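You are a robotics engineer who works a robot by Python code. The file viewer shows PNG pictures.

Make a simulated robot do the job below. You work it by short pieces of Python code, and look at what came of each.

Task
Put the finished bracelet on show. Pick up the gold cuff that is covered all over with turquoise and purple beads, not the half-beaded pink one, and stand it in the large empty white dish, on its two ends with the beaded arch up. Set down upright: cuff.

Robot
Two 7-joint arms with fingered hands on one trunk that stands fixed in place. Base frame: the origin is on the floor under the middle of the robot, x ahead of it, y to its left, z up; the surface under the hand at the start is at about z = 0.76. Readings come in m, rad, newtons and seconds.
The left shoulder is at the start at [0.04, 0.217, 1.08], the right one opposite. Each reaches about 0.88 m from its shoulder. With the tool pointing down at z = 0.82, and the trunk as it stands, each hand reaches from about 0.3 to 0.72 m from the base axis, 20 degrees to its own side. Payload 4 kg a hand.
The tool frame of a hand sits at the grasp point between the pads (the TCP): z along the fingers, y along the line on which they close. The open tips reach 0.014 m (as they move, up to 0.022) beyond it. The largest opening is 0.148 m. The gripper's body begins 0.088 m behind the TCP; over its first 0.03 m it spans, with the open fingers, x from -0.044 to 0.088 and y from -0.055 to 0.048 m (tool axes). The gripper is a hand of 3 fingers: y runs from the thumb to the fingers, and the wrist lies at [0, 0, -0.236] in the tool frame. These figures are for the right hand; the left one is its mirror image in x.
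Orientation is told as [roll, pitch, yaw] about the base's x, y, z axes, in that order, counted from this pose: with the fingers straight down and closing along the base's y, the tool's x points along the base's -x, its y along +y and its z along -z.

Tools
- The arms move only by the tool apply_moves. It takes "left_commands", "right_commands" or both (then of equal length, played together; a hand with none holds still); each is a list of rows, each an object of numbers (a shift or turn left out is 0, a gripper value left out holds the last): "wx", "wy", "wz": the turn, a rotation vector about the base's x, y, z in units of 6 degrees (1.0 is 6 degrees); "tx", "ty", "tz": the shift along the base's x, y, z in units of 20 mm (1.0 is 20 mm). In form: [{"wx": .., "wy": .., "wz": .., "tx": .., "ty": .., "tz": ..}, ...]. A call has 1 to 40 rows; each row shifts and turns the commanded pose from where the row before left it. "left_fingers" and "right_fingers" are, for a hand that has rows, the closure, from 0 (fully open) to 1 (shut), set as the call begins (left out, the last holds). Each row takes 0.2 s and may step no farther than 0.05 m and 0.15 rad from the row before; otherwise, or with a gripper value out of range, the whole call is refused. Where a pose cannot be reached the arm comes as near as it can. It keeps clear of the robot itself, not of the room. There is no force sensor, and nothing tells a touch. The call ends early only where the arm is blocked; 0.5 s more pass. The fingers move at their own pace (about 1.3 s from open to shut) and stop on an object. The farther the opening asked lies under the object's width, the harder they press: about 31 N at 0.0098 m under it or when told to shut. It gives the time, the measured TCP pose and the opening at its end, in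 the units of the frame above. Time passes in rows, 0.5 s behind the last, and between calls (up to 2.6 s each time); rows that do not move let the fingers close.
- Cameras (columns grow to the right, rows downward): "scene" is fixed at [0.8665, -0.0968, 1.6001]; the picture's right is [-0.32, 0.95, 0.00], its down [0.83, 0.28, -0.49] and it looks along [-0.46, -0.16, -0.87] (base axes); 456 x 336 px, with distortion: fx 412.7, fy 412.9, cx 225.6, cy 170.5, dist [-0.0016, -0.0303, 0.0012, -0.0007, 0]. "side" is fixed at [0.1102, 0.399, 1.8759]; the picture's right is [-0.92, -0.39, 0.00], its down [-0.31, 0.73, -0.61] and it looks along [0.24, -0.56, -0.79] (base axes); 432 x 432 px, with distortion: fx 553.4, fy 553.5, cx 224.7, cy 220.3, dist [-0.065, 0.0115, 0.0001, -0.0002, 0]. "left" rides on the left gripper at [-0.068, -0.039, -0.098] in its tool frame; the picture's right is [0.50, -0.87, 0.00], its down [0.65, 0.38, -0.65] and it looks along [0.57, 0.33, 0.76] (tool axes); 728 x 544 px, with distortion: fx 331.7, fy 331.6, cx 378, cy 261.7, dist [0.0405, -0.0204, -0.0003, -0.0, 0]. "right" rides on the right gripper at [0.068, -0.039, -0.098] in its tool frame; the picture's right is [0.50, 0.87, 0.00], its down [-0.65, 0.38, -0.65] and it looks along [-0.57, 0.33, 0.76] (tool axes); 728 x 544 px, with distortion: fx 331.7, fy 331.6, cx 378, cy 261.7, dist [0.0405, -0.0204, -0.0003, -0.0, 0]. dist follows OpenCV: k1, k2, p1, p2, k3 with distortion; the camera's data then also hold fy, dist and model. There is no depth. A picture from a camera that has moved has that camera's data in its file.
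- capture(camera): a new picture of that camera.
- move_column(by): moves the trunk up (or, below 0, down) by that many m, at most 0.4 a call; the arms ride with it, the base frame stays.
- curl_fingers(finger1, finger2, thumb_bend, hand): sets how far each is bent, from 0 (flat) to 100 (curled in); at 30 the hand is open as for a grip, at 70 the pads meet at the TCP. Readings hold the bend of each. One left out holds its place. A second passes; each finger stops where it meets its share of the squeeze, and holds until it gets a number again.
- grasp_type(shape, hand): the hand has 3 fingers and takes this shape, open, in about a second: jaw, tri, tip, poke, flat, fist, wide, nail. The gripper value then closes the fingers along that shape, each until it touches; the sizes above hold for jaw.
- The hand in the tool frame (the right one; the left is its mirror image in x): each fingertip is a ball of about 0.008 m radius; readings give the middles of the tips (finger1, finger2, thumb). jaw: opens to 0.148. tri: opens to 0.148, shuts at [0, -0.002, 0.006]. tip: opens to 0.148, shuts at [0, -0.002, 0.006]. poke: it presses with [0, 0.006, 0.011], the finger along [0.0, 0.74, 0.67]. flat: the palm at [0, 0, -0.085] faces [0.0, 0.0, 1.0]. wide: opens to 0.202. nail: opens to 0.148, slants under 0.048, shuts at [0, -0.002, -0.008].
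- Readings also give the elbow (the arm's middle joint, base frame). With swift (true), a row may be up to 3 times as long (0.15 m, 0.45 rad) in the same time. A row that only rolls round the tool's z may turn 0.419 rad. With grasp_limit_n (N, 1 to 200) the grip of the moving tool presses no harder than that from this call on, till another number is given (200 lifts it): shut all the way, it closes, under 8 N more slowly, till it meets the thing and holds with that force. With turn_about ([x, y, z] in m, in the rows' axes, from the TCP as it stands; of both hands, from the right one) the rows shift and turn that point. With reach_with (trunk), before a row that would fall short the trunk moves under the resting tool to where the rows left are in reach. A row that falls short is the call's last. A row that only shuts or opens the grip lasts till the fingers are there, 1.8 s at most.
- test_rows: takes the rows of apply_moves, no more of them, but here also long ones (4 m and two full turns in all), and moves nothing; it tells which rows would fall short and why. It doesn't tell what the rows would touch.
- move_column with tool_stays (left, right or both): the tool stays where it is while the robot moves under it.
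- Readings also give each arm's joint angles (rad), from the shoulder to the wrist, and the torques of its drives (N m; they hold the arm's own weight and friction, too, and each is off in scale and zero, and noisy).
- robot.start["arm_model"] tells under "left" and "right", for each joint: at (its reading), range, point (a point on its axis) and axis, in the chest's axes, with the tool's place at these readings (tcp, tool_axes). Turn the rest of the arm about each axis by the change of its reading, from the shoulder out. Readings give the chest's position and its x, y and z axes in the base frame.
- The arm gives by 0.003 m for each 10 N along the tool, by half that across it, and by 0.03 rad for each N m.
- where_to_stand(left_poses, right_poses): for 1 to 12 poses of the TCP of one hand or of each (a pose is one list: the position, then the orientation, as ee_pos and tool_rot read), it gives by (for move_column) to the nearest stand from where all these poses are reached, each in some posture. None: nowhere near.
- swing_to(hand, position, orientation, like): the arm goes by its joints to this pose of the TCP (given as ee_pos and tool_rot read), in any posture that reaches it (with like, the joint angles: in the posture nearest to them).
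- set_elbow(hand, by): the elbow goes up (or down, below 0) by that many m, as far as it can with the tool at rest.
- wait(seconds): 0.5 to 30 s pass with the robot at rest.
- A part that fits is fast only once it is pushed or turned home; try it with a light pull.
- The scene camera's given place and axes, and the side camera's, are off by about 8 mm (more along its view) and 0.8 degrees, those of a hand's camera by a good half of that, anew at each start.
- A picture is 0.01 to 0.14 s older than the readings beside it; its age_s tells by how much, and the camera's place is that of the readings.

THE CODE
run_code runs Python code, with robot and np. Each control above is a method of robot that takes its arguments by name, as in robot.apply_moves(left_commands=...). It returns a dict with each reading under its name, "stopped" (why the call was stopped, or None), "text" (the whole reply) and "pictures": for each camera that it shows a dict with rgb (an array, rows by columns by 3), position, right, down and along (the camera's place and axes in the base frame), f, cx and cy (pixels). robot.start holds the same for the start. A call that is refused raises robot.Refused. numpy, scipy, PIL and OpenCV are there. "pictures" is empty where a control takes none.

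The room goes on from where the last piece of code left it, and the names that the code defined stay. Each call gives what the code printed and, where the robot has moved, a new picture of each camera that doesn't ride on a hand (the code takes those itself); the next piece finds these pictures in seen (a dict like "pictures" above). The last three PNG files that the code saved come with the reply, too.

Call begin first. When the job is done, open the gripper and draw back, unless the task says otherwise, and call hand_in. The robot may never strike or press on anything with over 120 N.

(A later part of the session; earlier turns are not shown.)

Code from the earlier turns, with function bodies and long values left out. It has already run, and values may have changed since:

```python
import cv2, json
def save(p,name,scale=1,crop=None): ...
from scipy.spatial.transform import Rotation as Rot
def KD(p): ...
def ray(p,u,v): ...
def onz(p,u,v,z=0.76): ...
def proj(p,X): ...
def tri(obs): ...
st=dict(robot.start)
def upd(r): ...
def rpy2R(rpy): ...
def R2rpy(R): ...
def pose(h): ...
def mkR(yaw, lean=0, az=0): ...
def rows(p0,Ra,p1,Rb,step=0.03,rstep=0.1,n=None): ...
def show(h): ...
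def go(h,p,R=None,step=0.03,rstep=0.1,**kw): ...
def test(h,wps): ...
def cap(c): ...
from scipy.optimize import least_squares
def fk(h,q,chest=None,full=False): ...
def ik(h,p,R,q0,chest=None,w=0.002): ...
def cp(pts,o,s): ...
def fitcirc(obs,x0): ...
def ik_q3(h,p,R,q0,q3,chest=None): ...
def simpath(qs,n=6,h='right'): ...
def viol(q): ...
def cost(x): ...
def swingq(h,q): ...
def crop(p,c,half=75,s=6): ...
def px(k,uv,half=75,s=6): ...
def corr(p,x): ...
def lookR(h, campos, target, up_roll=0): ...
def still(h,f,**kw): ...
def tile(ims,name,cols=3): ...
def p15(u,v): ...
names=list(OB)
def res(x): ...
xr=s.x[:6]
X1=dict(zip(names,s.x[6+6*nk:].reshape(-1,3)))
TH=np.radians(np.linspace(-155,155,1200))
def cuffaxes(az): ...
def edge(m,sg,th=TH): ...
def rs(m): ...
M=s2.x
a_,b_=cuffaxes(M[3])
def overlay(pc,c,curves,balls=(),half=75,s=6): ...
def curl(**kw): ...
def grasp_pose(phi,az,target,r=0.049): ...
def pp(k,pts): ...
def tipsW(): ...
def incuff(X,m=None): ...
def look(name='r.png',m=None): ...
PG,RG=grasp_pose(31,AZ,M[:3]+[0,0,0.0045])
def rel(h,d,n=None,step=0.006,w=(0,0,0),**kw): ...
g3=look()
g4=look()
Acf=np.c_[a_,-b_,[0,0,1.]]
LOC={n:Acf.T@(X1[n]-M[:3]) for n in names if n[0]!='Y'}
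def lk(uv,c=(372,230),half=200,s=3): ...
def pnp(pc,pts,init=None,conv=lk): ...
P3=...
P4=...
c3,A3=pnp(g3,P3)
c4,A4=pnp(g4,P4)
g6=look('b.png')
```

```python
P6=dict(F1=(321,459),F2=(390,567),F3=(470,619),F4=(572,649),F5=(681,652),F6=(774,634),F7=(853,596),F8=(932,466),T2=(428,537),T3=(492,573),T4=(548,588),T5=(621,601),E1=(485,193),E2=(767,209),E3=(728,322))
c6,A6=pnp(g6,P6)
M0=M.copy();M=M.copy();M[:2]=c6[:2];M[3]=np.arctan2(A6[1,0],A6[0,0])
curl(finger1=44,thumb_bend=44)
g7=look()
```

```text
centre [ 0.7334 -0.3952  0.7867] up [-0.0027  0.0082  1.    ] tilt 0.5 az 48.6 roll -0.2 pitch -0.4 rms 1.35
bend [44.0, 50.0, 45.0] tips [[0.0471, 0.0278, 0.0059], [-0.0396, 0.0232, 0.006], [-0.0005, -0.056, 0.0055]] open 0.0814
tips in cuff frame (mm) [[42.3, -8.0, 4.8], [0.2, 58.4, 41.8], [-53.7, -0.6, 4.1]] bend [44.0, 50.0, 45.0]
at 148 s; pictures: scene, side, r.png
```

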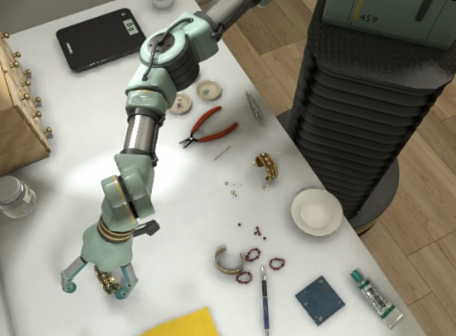

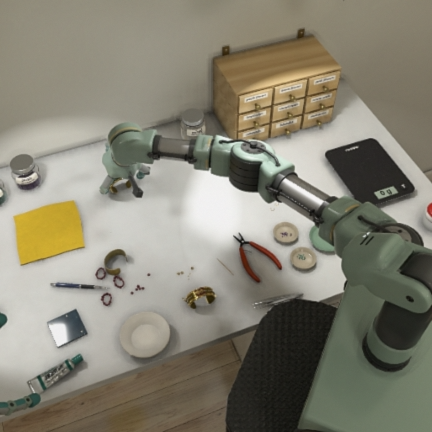

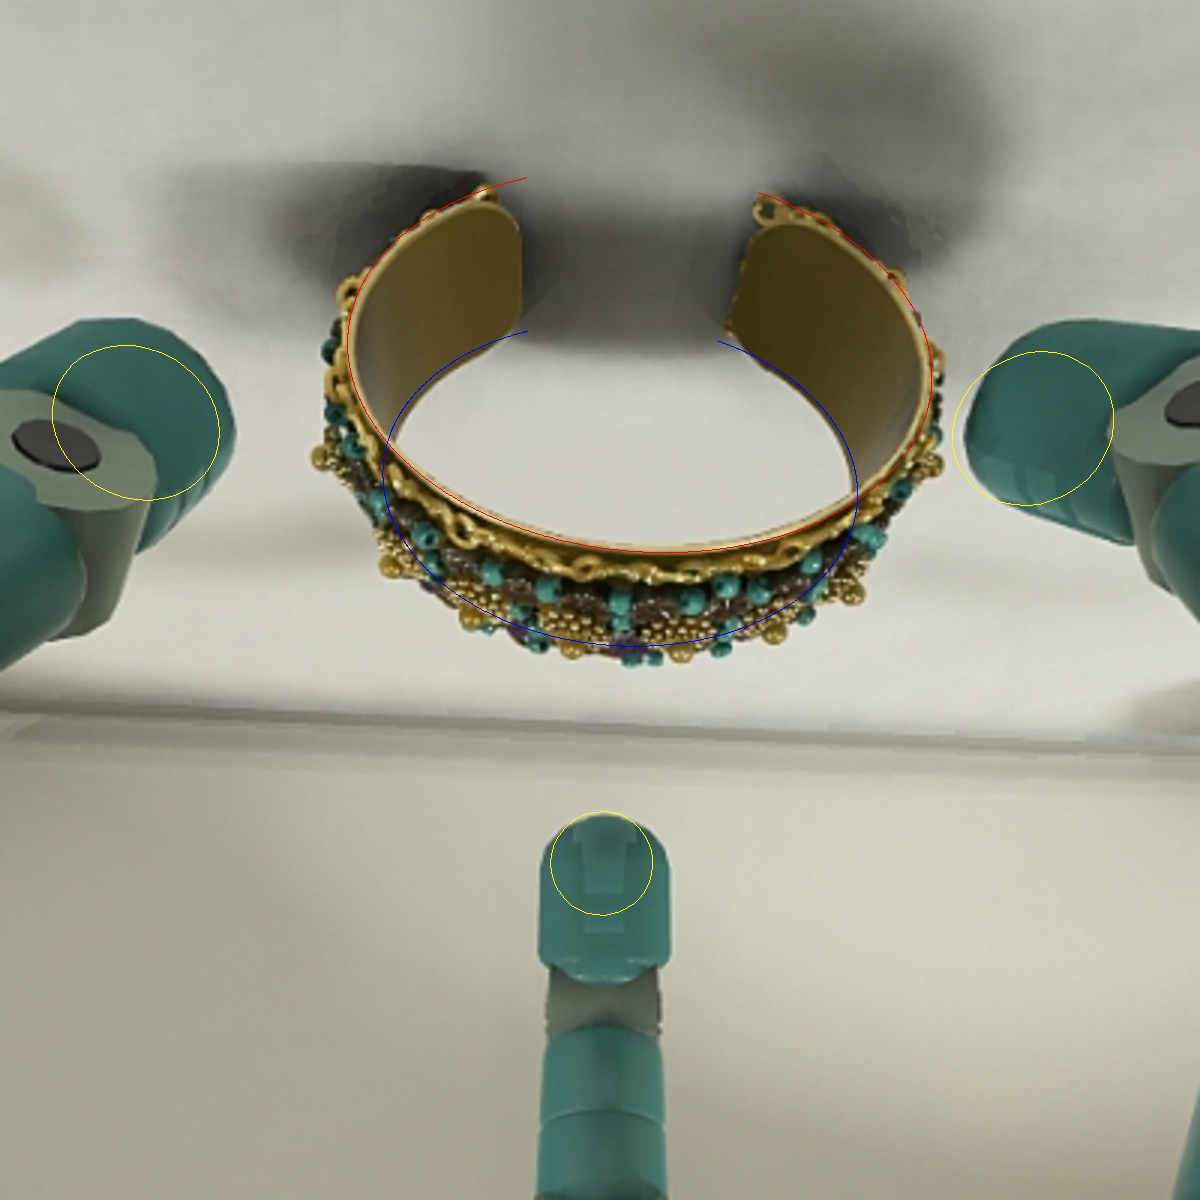

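```python
a_,b_=cuffaxes(M[3])
T=tipsW();mid=(T[0]+T[2])/2;p,R=pose('right')
rel('right',a_*0.0044+b_*0.0005+[0,0,-0.0015],n=4,w=(0,0,-4.4),turn_about=[float(x) for x in mid-p],grasp_limit_n=30)
curl(finger1=47.5,thumb_bend=47.5)
g8=look()
```

```text
right pos [0.7451, -0.4074, 0.8059] rpy [0.293, -0.463, -1.307] open 0.0814 bend [44.0, 50.0, 45.0] q [1.377, 0.492, -1.293, 0.747, 1.299, -1.492, 0.403] elbow [0.37, -0.3627, 1.0227] chest [0.0066, 0.0005, 1.0757]
bend [47.0, 50.0, 47.0] tips [[0.0441, 0.0267, 0.0061], [-0.0396, 0.0232, 0.006], [0.0, -0.0513, 0.006]] open 0.0732
tips in cuff frame (mm) [[43.7, -1.7, 1.8], [-0.5, 59.3, 38.5], [-45.9, -1.3, 1.4]] bend [47.0, 50.0, 47.0]
at 150 s; pictures: scene, side, r.png
```

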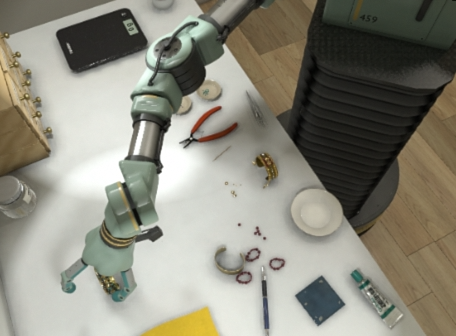

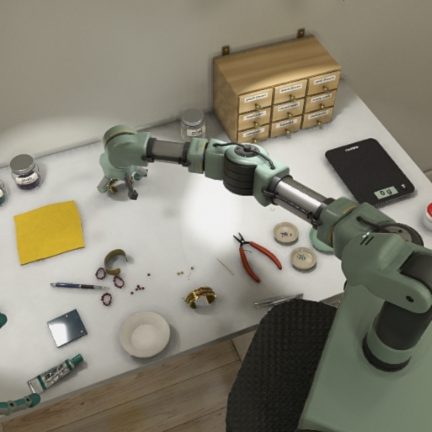

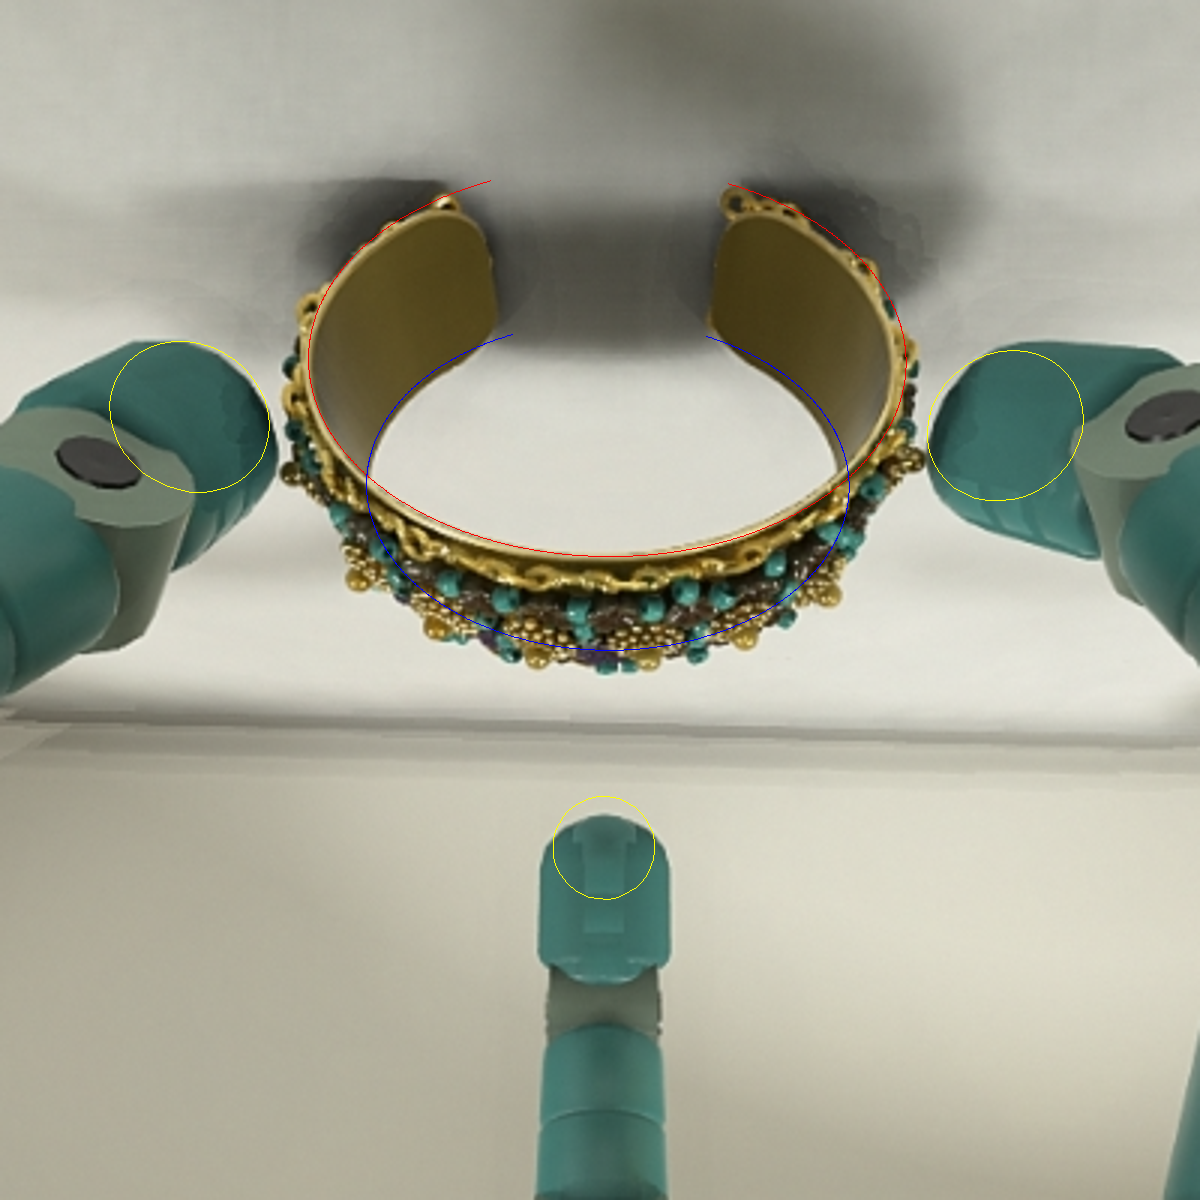

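```python
curl(finger1=50.5,thumb_bend=49.5)
g9=look('a.png')
```

```text
bend [50.0, 50.0, 50.0] tips [[0.0402, 0.021, 0.0063], [-0.0396, 0.0232, 0.006], [-0.0004, -0.047, 0.0067]] open 0.0637
tips in cuff frame (mm) [[38.7, -3.0, 4.3], [1.4, 57.4, 40.9], [-40.4, -0.8, 4.5]] bend [50.0, 50.0, 50.0]
at 152 s; pictures: scene, side, a.png
```

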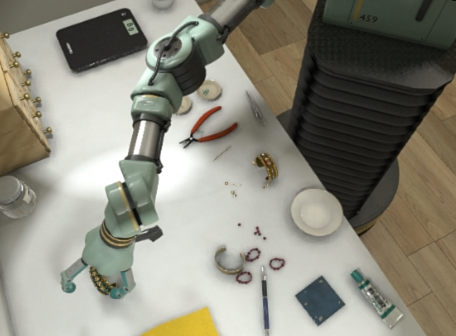

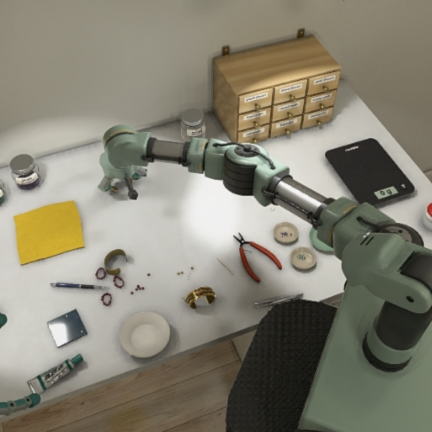

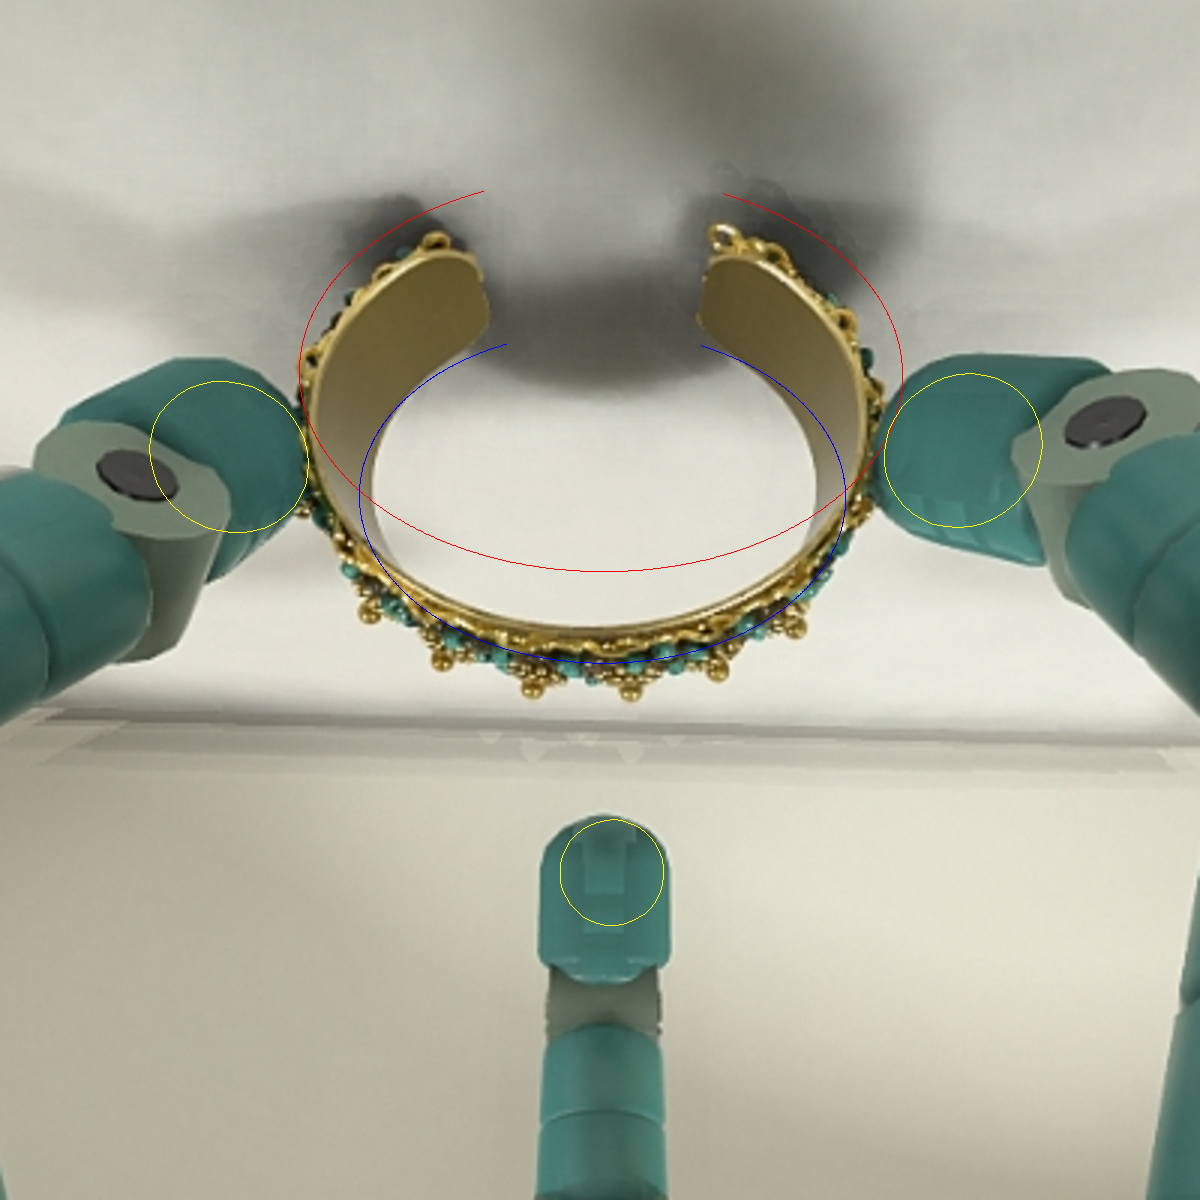

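```python
P9=dict(F2=(370,615),F3=(441,661),F4=(532,690),F5=(630,691),F6=(717,671),F7=(796,628),E1=(435,241),E2=(722,237),E3=(700,318),T5=(572,667),T4=(502,658),T3=(455,640),T2=(395,605),T1=(350,570))
c9,A9=pnp(g9,P9,(c6,A6))
FEET=np.array([[-0.016,0.01,-0.022],[-0.016,-0.01,-0.022],[0.016,0.01,-0.022],[0.016,-0.01,-0.022]])
print((c9+FEET@A9.T)[:,2]);print('tips in cuff',np.round((tipsW()-c9)@A9*1000,1))
upd(robot.wait(seconds=2));print(st['right_fingertips'])
g10=look('a.png')
```

```text
centre [ 0.7379 -0.4007  0.7855] up [ 0.1764 -0.1507  0.9727] tilt 13.4 az 48.0 roll -0.3 pitch 13.4 rms 1.00
[0.7665 0.7619 0.7663 0.7617]
tips in cuff [[ 39.7  11.3   2.4]
 [  2.8 -39.4  51.9]
 [-39.4   8.3   2.8]]
[[0.0402, 0.021, 0.0063], [-0.0396, 0.0232, 0.006], [-0.0004, -0.047, 0.0067]]
tips in cuff frame (mm) [[37.4, -1.3, 2.9], [-0.0, 59.1, 39.4], [-41.8, 0.7, 3.2]] bend [50.0, 50.0, 50.0]
at 154 s; pictures: scene, side, a.png
```

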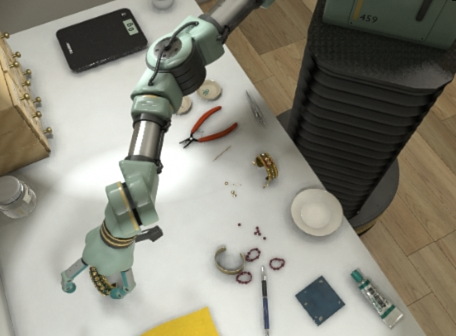

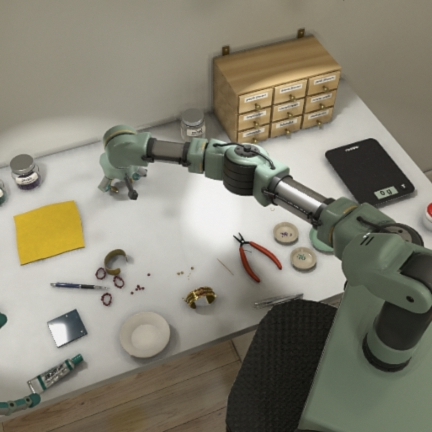

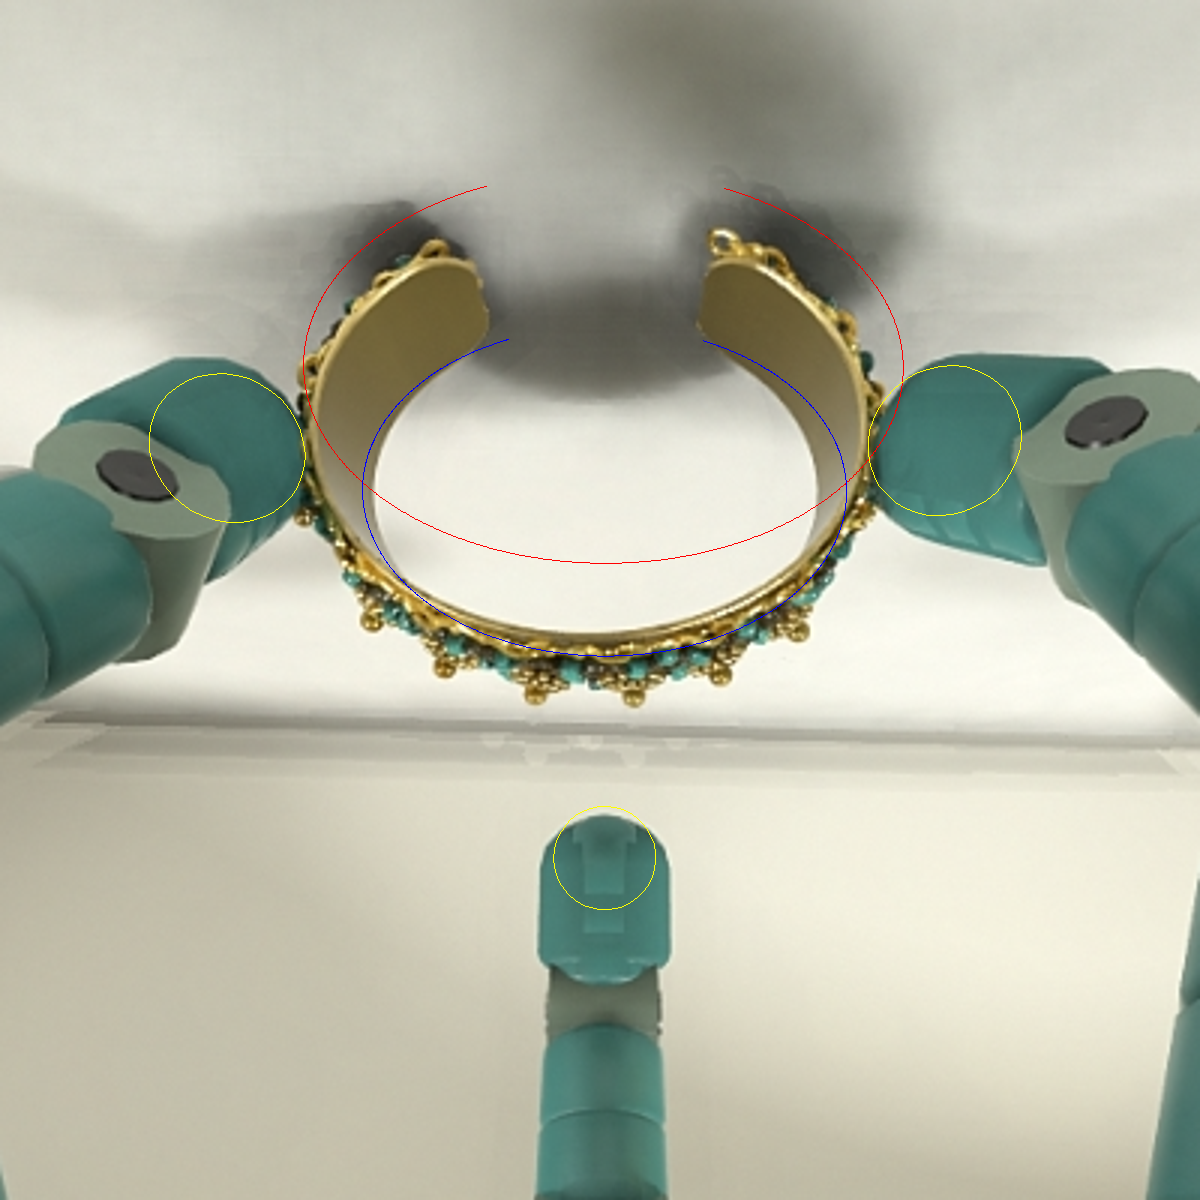

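```python
def camtool():
    al=np.array([-0.5666,0.3272,0.7563]);al/=np.linalg.norm(al);rt=np.array([0.5,0.8660,0]);dn=np.cross(al,rt)
    q=dict(g3);q.update(position=np.array([0.0675,-0.039,-0.098]),right=rt,down=dn,along=al);return corr(q,xr)
CT=camtool()
def pnpT(pts,tips,conv=lk):
    L=np.array([LOC[n] for n in pts]);U=np.array([conv(v) for v in pts.values()])
    c0=RG.T@(M0[:3]-PG);A0=RG.T@Acf
    f=lambda x:(proj(CT,c0+x[:3]+L@(Rot.from_rotvec(x[3:]).as_matrix()@A0).T)-U).ravel()
    s=least_squares(f,np.zeros(6),x_scale=0.01,loss='soft_l1')
    c=c0+s.x[:3];A=Rot.from_rotvec(s.x[3:]).as_matrix()@A0
    t=(np.array(tips)-c)@A*1000*np.array([1,-1,1])
    print('f1',t[0].round(1),'thumb',t[2].round(1),'f2',t[1].round(1),'(a,far,up)')
    return c,A
f2=[-0.0396,0.0232,0.006]
pnpT(P3,[[0.045,0.0271,0.0059],f2,[-0.0004,-0.0539,0.0064]])
pnpT(P4,[[0.0417,0.0277,0.0059],f2,[-0.0005,-0.0366,0.006]])
P8=dict(F1=(290,472),F2=(357,580),F3=(435,631),F4=(537,660),F5=(648,659),F6=(744,637),F7=(828,596),F8=(913,460),T2=(385,542),T3=(449,583),T4=(506,597),T5=(578,610),E1=(445,201),E2=(735,201),E3=(710,318))
pnpT(P8,[[0.0441,0.0267,0.0061],f2,[0.0,-0.0513,0.006]])
pnpT(P9,st['right_fingertips'])
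save(seen['scene'],'a.png',10,(70,235,150,315))
p,R=lookR('left',np.array([0.70,-0.03,0.90]),[0.735,-0.40,0.84],35)
print(p,ik('left',p,R,np.array(st['left_joint angles'])));test('left',[(p+[0,0.05,0.06],R),(p,R)])
```

```text
f1 [44.5  0.6  4. ] thumb [-48.3   0.5   1.7] f2 [-1.2 62.6 39.2] (a,far,up)
f1 [36.  -1.3 10.4] thumb [-39.7   3.5  -2.5] f2 [-13.6  58.2  35.4] (a,far,up)
f1 [44.3 -1.7  2.9] thumb [-45.3  -1.2   2.2] f2 [ 0.  59.8 38.8] (a,far,up)
f1 [38.6 -8.2  0.7] thumb [-40.5  -5.5   1.1] f2 [ 1.6 42.5 50. ] (a,far,up)
[ 0.7145 -0.1524  0.8763] (array([ 1.4262, -0.024 , -1.401 ,  0.8226, -1.877 ,  0.8662,  0.8348]), np.float64(1.733252603775331e-05), np.float64(0.00014505806036039674))
every row is in reach
left fingertips at the last pose, as now bent (base frame): [[0.674, -0.123, 0.81], [0.688, -0.22, 0.912], [0.791, -0.125, 0.89]]
at 154 s; pictures: scene, side, a.png
```

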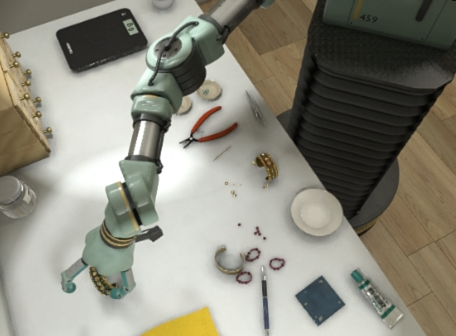

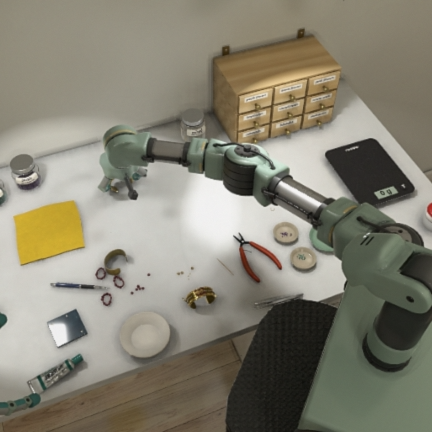

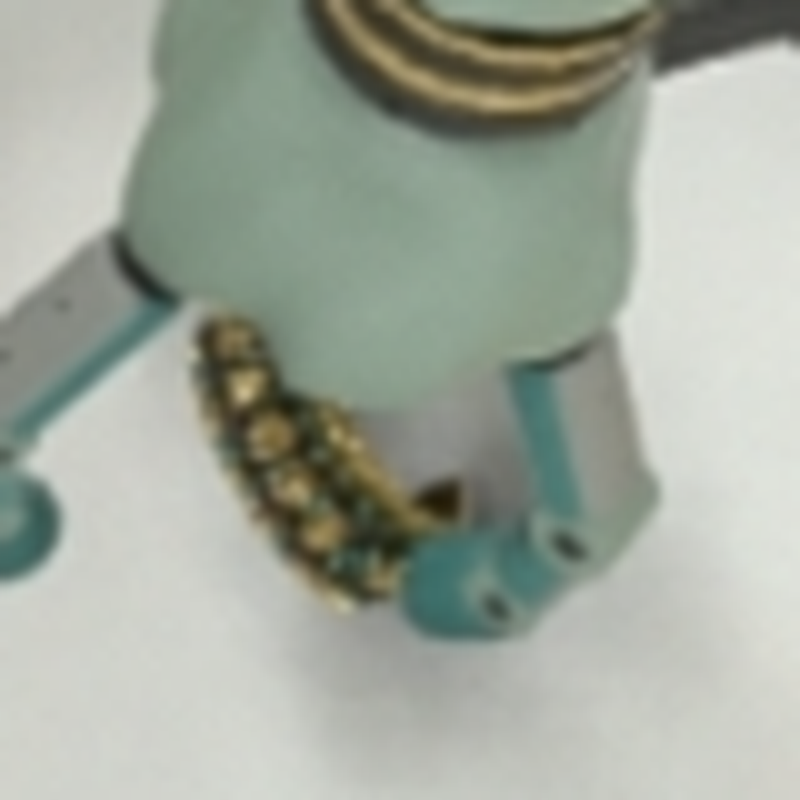

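```python
rel('right',-b_*0.004+[0,0,-0.001],n=5)
g11=look('a.png')
```

```text
right pos [0.741, -0.4059, 0.8046] rpy [0.292, -0.464, -1.304] open 0.0635 bend [50.0, 50.0, 50.0] q [1.37, 0.504, -1.295, 0.784, 1.299, -1.51, 0.433] elbow [0.3689, -0.368, 1.0212] chest [0.0063, 0.0006, 1.0757]
tips in cuff frame (mm) [[35.1, -5.2, 0.7], [-2.2, 55.2, 37.2], [-44.1, -3.2, 1.0]] bend [50.0, 50.0, 50.0]
at 156 s; pictures: scene, side, a.png
```

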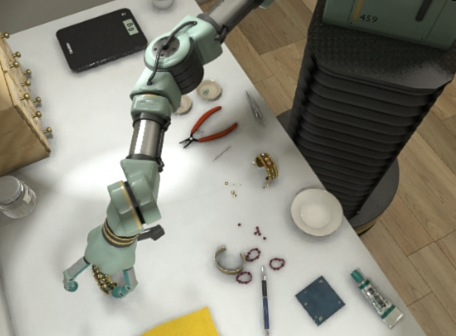

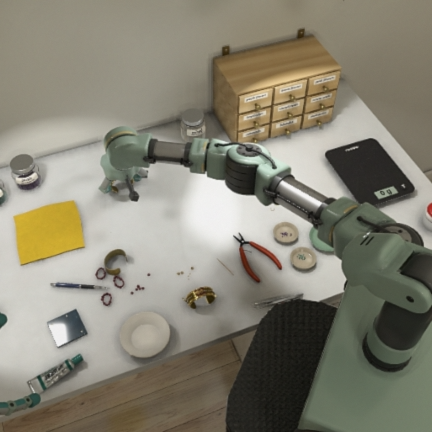

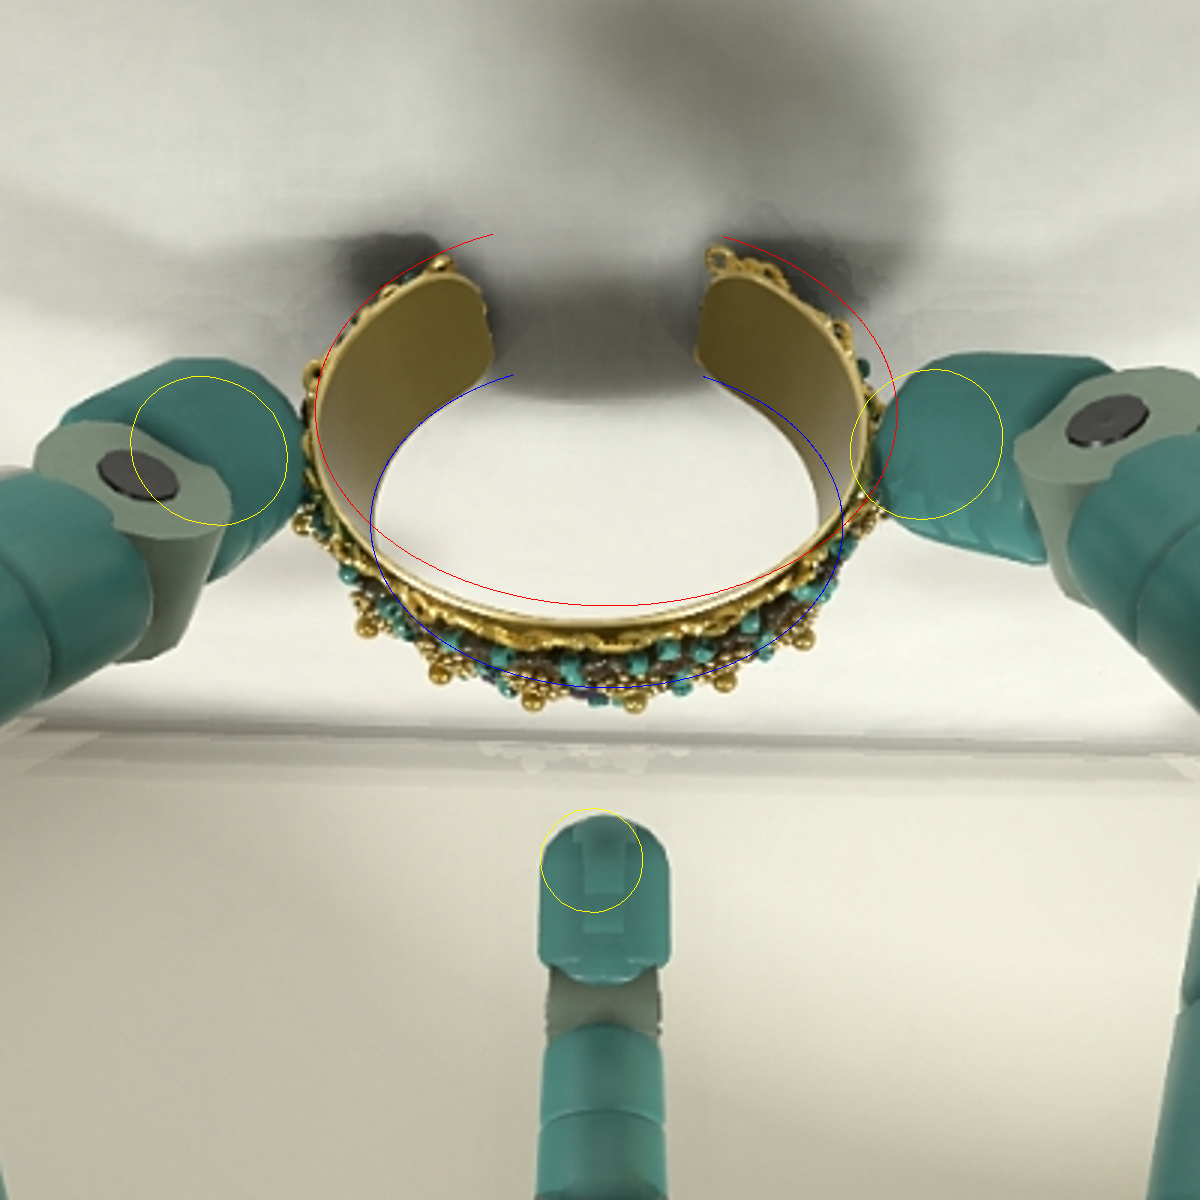

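```python
P11=dict(F1=(301,524),F2=(367,629),F3=(439,674),F4=(533,702),F5=(635,703),F6=(723,683),F7=(803,641),E1=(440,264),E2=(718,259),E3=(698,355),T5=(570,668),T4=(502,657),T3=(452,641),T2=(393,607),T1=(348,574))
pnp(g11,P11,(c6,A6));pnpT(P11,st['right_fingertips'])
curl(finger1=47,thumb_bend=47)
curl(finger1=44,thumb_bend=44)
g12=look('a.png')
```

```text
centre [ 0.7353 -0.3988  0.7854] up [ 0.0638 -0.0504  0.9967] tilt 4.7 az 49.3 roll -0.2 pitch 4.7 rms 1.19
f1 [38.6 -8.1  0.3] thumb [-40.6  -7.    0.4] f2 [ 0.4 48.7 41.4] (a,far,up)
bend [47.0, 50.0, 47.0] tips [[0.044, 0.0248, 0.0062], [-0.0396, 0.0232, 0.006], [0.0005, -0.0509, 0.0061]] open 0.0727
bend [44.0, 50.0, 45.0] tips [[0.0491, 0.0279, 0.0062], [-0.0396, 0.0232, 0.006], [0.0003, -0.056, 0.0067]] open 0.0819
tips in cuff frame (mm) [[46.1, -9.0, -1.4], [-1.6, 55.2, 37.3], [-51.0, -7.4, -1.5]] bend [44.0, 50.0, 45.0]
at 158 s; pictures: scene, side, a.png
```

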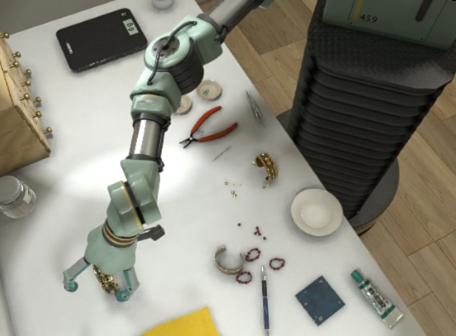

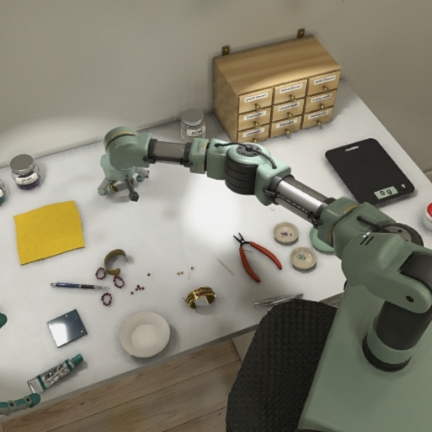

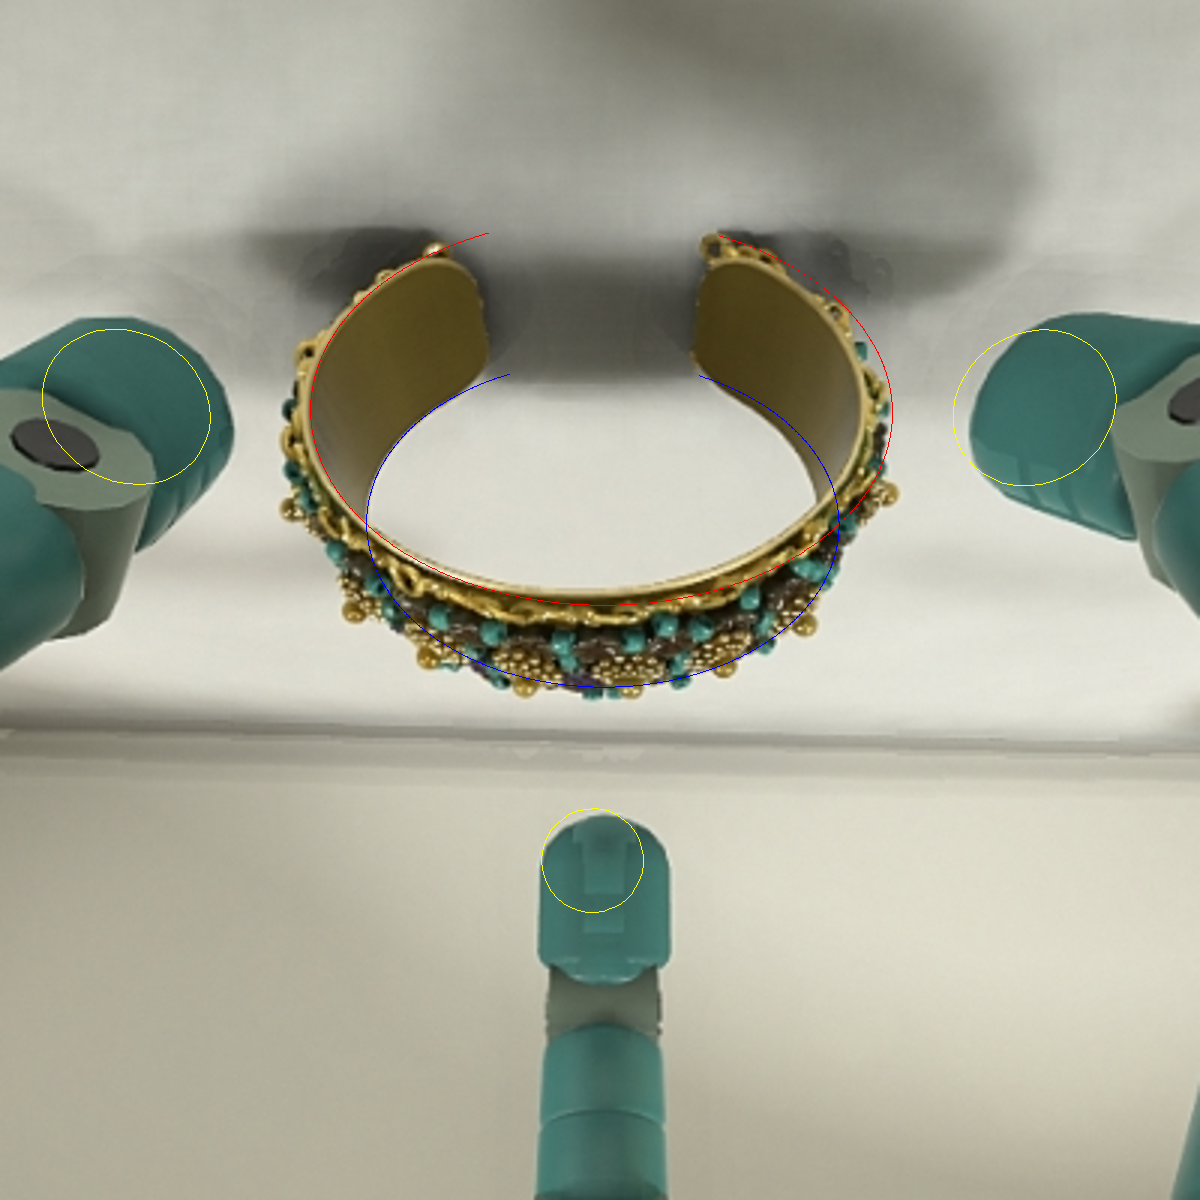

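```python
P12=dict(F1=(292,510),F2=(354,610),F3=(428,658),F4=(525,685),F5=(632,686),F6=(724,666),F7=(805,626),F8=(888,495),T1=(335,549),T3=(438,616),T4=(493,630),T5=(564,642),E1=(434,251),E2=(711,245),E3=(695,360))
c12,A12=pnp(g12,P12,(c6,A6));pnpT(P12,st['right_fingertips'])
M[:2]=c12[:2];M[3]=np.arctan2(A12[1,0],A12[0,0]);a_,b_=cuffaxes(M[3])
def big(p): return cv2.cvtColor(np.array(crop(p,(372,230),200,3)),cv2.COLOR_RGB2BGR)
def track(p0,P0,p1,w=22,sr=70):
    A,B=big(p0),big(p1);out={}
    for n,(u,v) in P0.items():
        u,v=int(round(u)),int(round(v));t=A[v-w:v+w+1,u-w:u+w+1]
        y0,x0=max(v-w-sr,0),max(u-w-sr,0)
        r=cv2.matchTemplate(B[y0:v+w+sr+1,x0:u+w+sr+1],t,cv2.TM_CCOEFF_NORMED)
        _,mx,_,l=cv2.minMaxLoc(r)
        if mx>0.7: out[n]=(l[0]+x0+w,l[1]+y0+w)
    return out
def measure(ref,name='a.png'):
    p=corr(cap('right'),xr);P=track(ref[0],ref[1],p)
    c,A=pnpT(P,st['right_fingertips']);pw,Rw=pose('right');cw,Aw=pw+Rw@c,Rw@A
    e=np.linalg.norm(proj(CT,c+np.array([LOC[n] for n in P])@A.T)-np.array([lk(v) for v in P.values()]),axis=1)
    print(' n',len(P),'med err %.1f max %.1f'%(np.median(e),e.max()),'centre',cw,'az %.1f roll %.1f pitch %.1f'%(np.degrees(np.arctan2(Aw[1,0],Aw[0,0])),np.degrees(np.arcsin(Aw[2,0])),np.degrees(np.arcsin(Aw[2,1]))),'feet z',(cw+FEET@Aw.T)[:,2])
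    q=dict(CT);q['rgb']=p['rgb']
    E=lambda sg:c+np.c_[M[4]*np.sin(TH),np.full(len(TH),sg*M[6]),M[5]*np.cos(TH)]@A.T
    im=overlay(q,(372,230),[(E(1),(255,0,0)),(E(-1),(0,0,255))],[(np.array(t),0.008,(255,255,0)) for t in st['right_fingertips']],half=200,s=3)
    if name: im.save(name)
    return dict(p=p,P=P,c=c,A=A,cw=cw,Aw=Aw,im=im)
T=tipsW();mid=(T[0]+T[2])/2;p,R=pose('right')
rel('right',b_*0.009+[0,0,0.0025],n=5)
m13=measure((g12,P12))
```

```text
centre [ 0.7335 -0.3975  0.785 ] up [-0.0108  0.0184  0.9998] tilt 1.2 az 49.2 roll -0.4 pitch -1.2 rms 1.14
f1 [49.6 -9.5 -0.3] thumb [-47.4  -9.1  -1.2] f2 [ 0.9 54.9 36.8] (a,far,up)
right pos [0.748, -0.4097, 0.8094] rpy [0.292, -0.464, -1.304] open 0.0819 bend [44.0, 50.0, 45.0] q [1.384, 0.473, -1.286, 0.695, 1.293, -1.471, 0.365] elbow [0.3708, -0.3579, 1.0252] chest [0.0066, 0.0005, 1.0757]
f1 [49.8 -0.9  2.4] thumb [-47.2  -0.5   1.1] f2 [ 0.9 64.6 37.3] (a,far,up)
 n 14 med err 2.1 max 16.5 centre [ 0.7319 -0.3974  0.7875] az 49.3 roll -0.7 pitch -2.8 feet z [0.7653 0.7662 0.7649 0.7659]
at 160 s; pictures: scene, side, a.png
```

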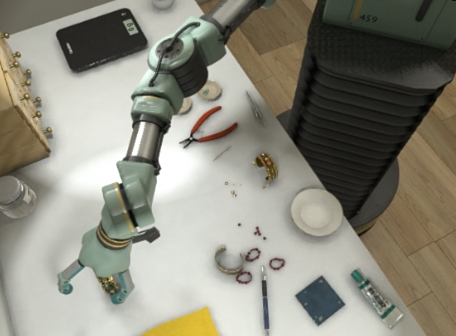

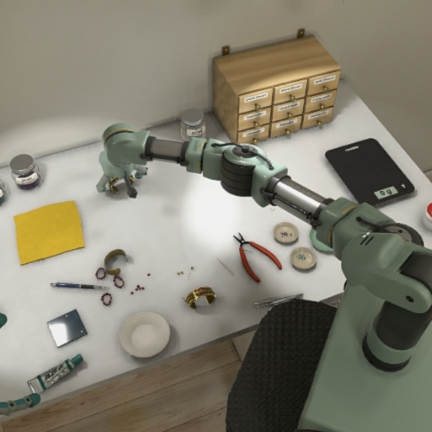

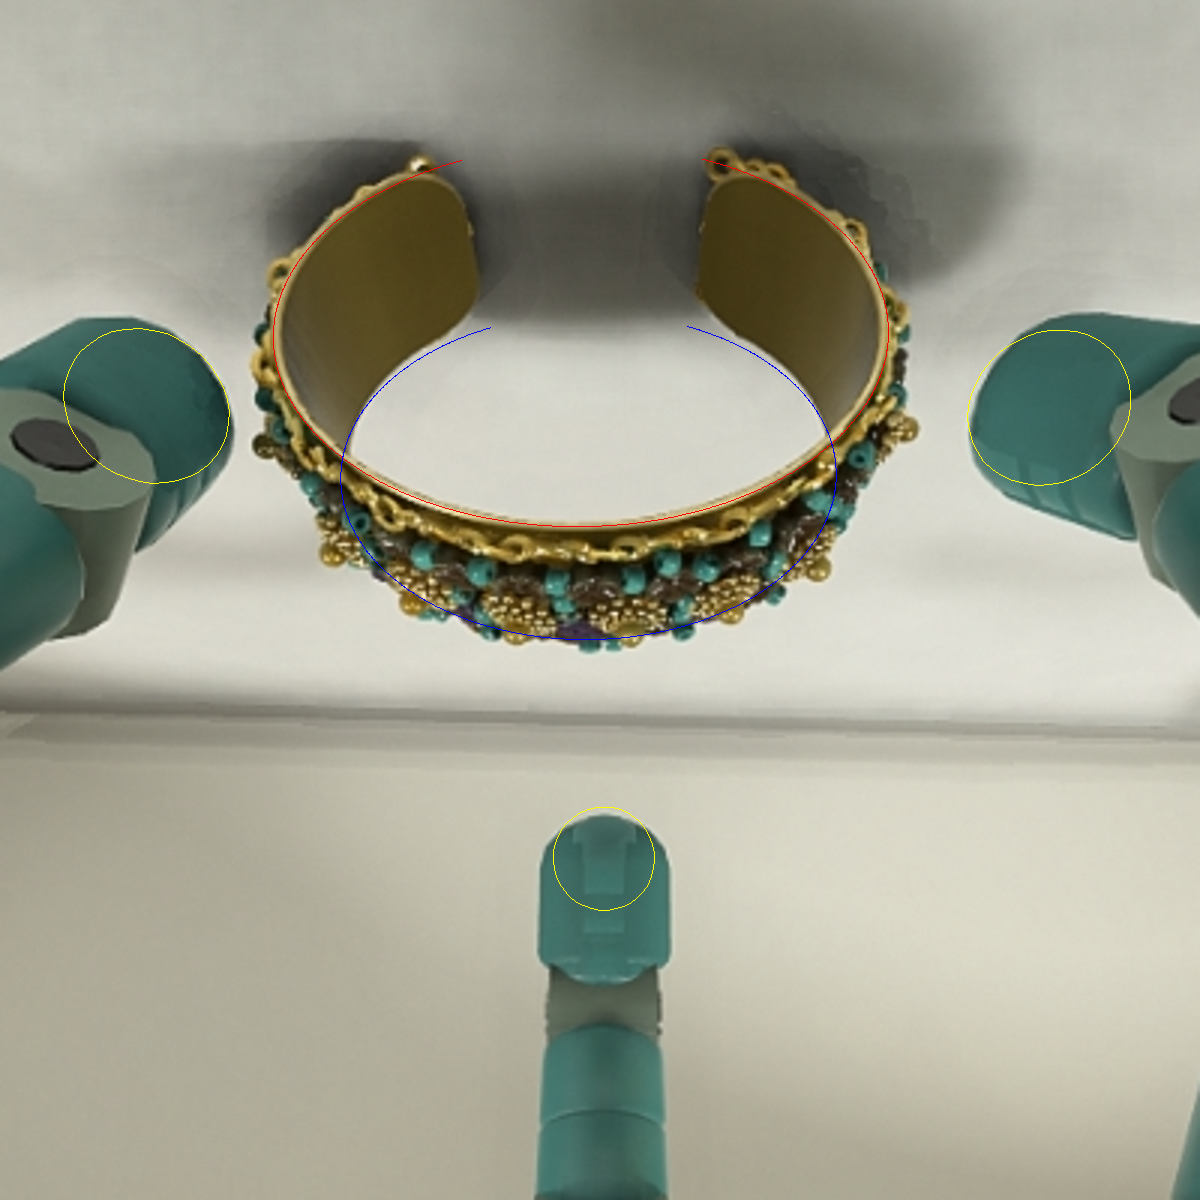

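```python
P13=dict(F1=(265,446),F2=(333,554),F3=(412,604),F4=(516,633),F5=(633,632),F6=(733,610),F7=(819,569),F8=(907,430),T1=(311,485),T2=(360,519),T3=(424,554),T4=(481,569),T5=(556,581),E1=(420,165),E2=(720,163),E3=(698,297))
pnpT(P13,st['right_fingertips'])
ref=(m13['p'],P13)
rel('right',-a_*0.0017,n=2)
curl(finger2=70)
m14=measure(ref)
```

```text
f1 [49.6 -0.2  2.1] thumb [-47.4  -0.3   1.4] f2 [ 0.6 63.9 39.1] (a,far,up)
right pos [0.7498, -0.413, 0.8086] rpy [0.292, -0.464, -1.304] open 0.0819 bend [44.0, 50.0, 45.0] q [1.384, 0.478, -1.286, 0.702, 1.293, -1.473, 0.367] elbow [0.3748, -0.3592, 1.0232] chest [0.0066, 0.0004, 1.0757]
bend [44.0, 68.0, 45.0] tips [[0.0491, 0.0279, 0.0062], [-0.0087, 0.005, 0.0078], [0.0003, -0.056, 0.0067]] open 0.0818
f1 [47.8  0.2  2.3] thumb [-49.3   0.    1.6] f2 [-1.2 34.1 20. ] (a,far,up)
 n 16 med err 1.4 max 3.1 centre [ 0.7342 -0.3988  0.7863] az 49.6 roll -0.3 pitch -1.1 feet z [0.7642 0.7646 0.7641 0.7645]
at 162 s; pictures: scene, side, a.png
```

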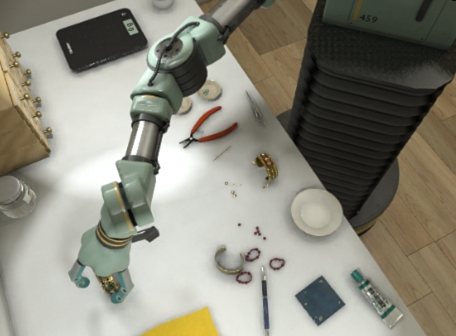

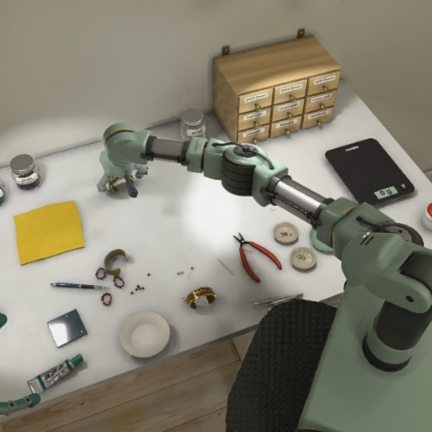

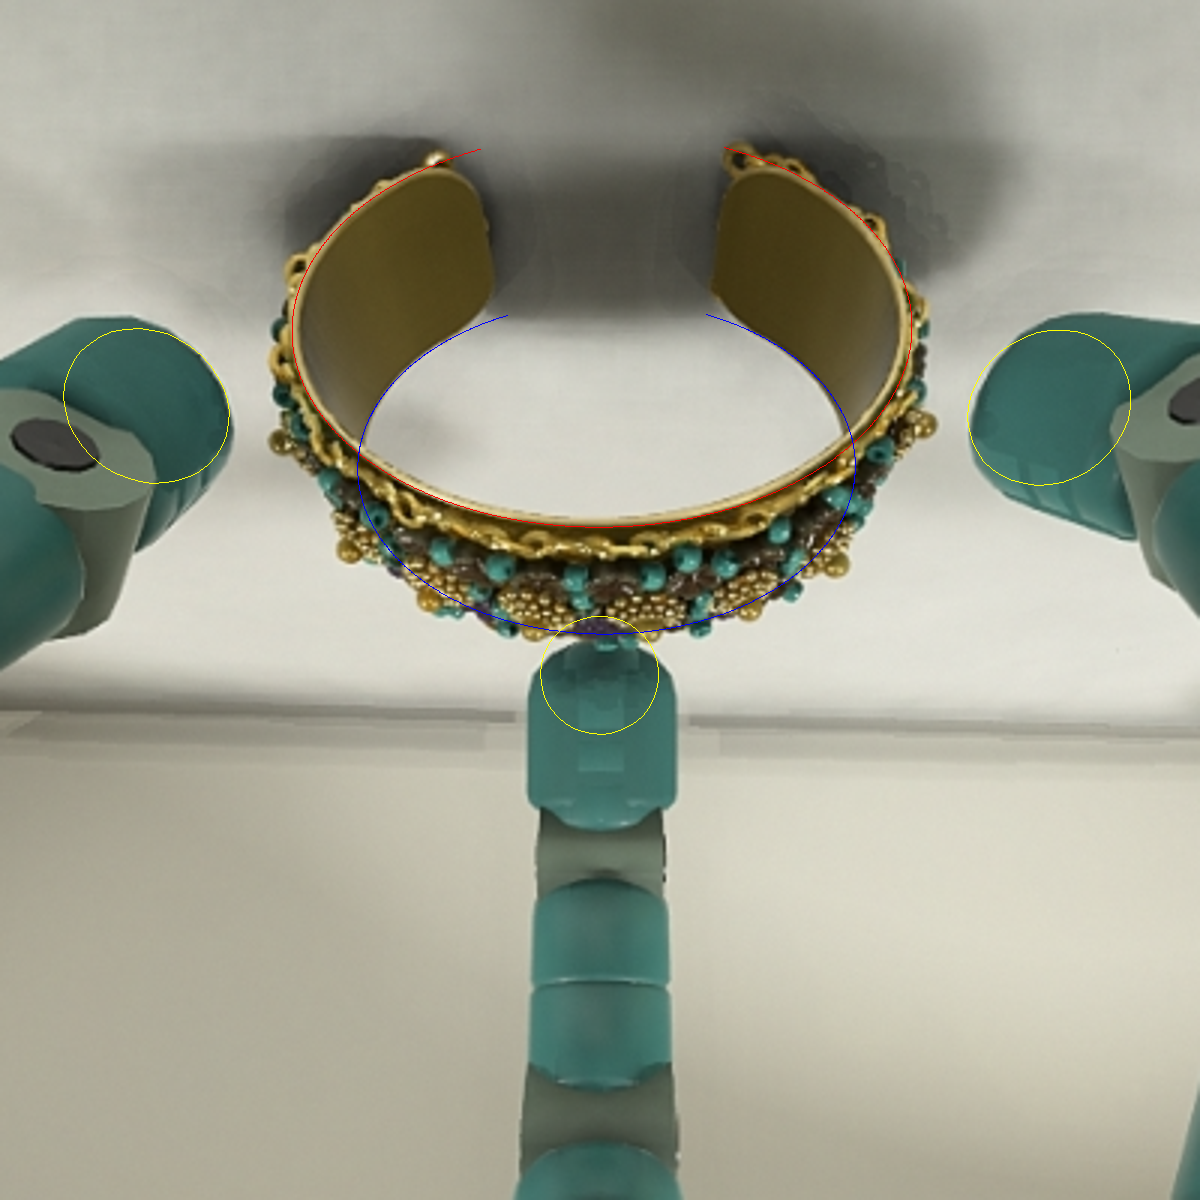

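```python
curl(finger2=76)
m=measure(ref,None);ims=[m['im']]
for f,t in ((47,47),(48.5,48.5)):
    curl(finger1=f,thumb_bend=t);m=measure(ref,None);ims.append(m['im'])
tile([i.resize((800,800)) for i in ims],'a.png',3)
```

```text
bend [44.0, 76.0, 45.0] tips [[0.0491, 0.0279, 0.0062], [0.002, -0.0002, -0.0017], [0.0003, -0.056, 0.0067]] open 0.0818
f1 [47.8  1.1  2.4] thumb [-49.3   1.8   1.5] f2 [-0.1 21.5 21.3] (a,far,up)
 n 16 med err 2.0 max 32.4 centre [ 0.7333 -0.398   0.7862] az 49.1 roll -0.4 pitch -4.2 feet z [0.7637 0.7651 0.7635 0.7649]
bend [47.0, 76.0, 47.0] tips [[0.0439, 0.025, 0.0055], [0.002, -0.0002, -0.0017], [-0.0004, -0.0515, 0.0059]] open 0.0736
f1 [42.8  4.1  3.3] thumb [-45.6   6.1   2.2] f2 [ 0.2 22.9 20. ] (a,far,up)
 n 16 med err 3.2 max 32.2 centre [ 0.7322 -0.397   0.7873] az 48.1 roll -0.5 pitch -4.4 feet z [0.7647 0.7663 0.7645 0.766 ]
bend [48.0, 76.0, 48.0] tips [[0.0436, 0.0242, 0.0055], [0.002, -0.0002, -0.0017], [-0.0002, -0.0488, 0.0055]] open 0.0702
f1 [41.8  5.   3.1] thumb [-43.3   6.6   3.3] f2 [-0.1 23.6 19.6] (a,far,up)
 n 16 med err 2.8 max 33.6 centre [ 0.732  -0.3968  0.7872] az 49.0 roll -0.3 pitch -5.7 feet z [0.7644 0.7664 0.7643 0.7663]
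at 164 s; pictures: scene, side
```

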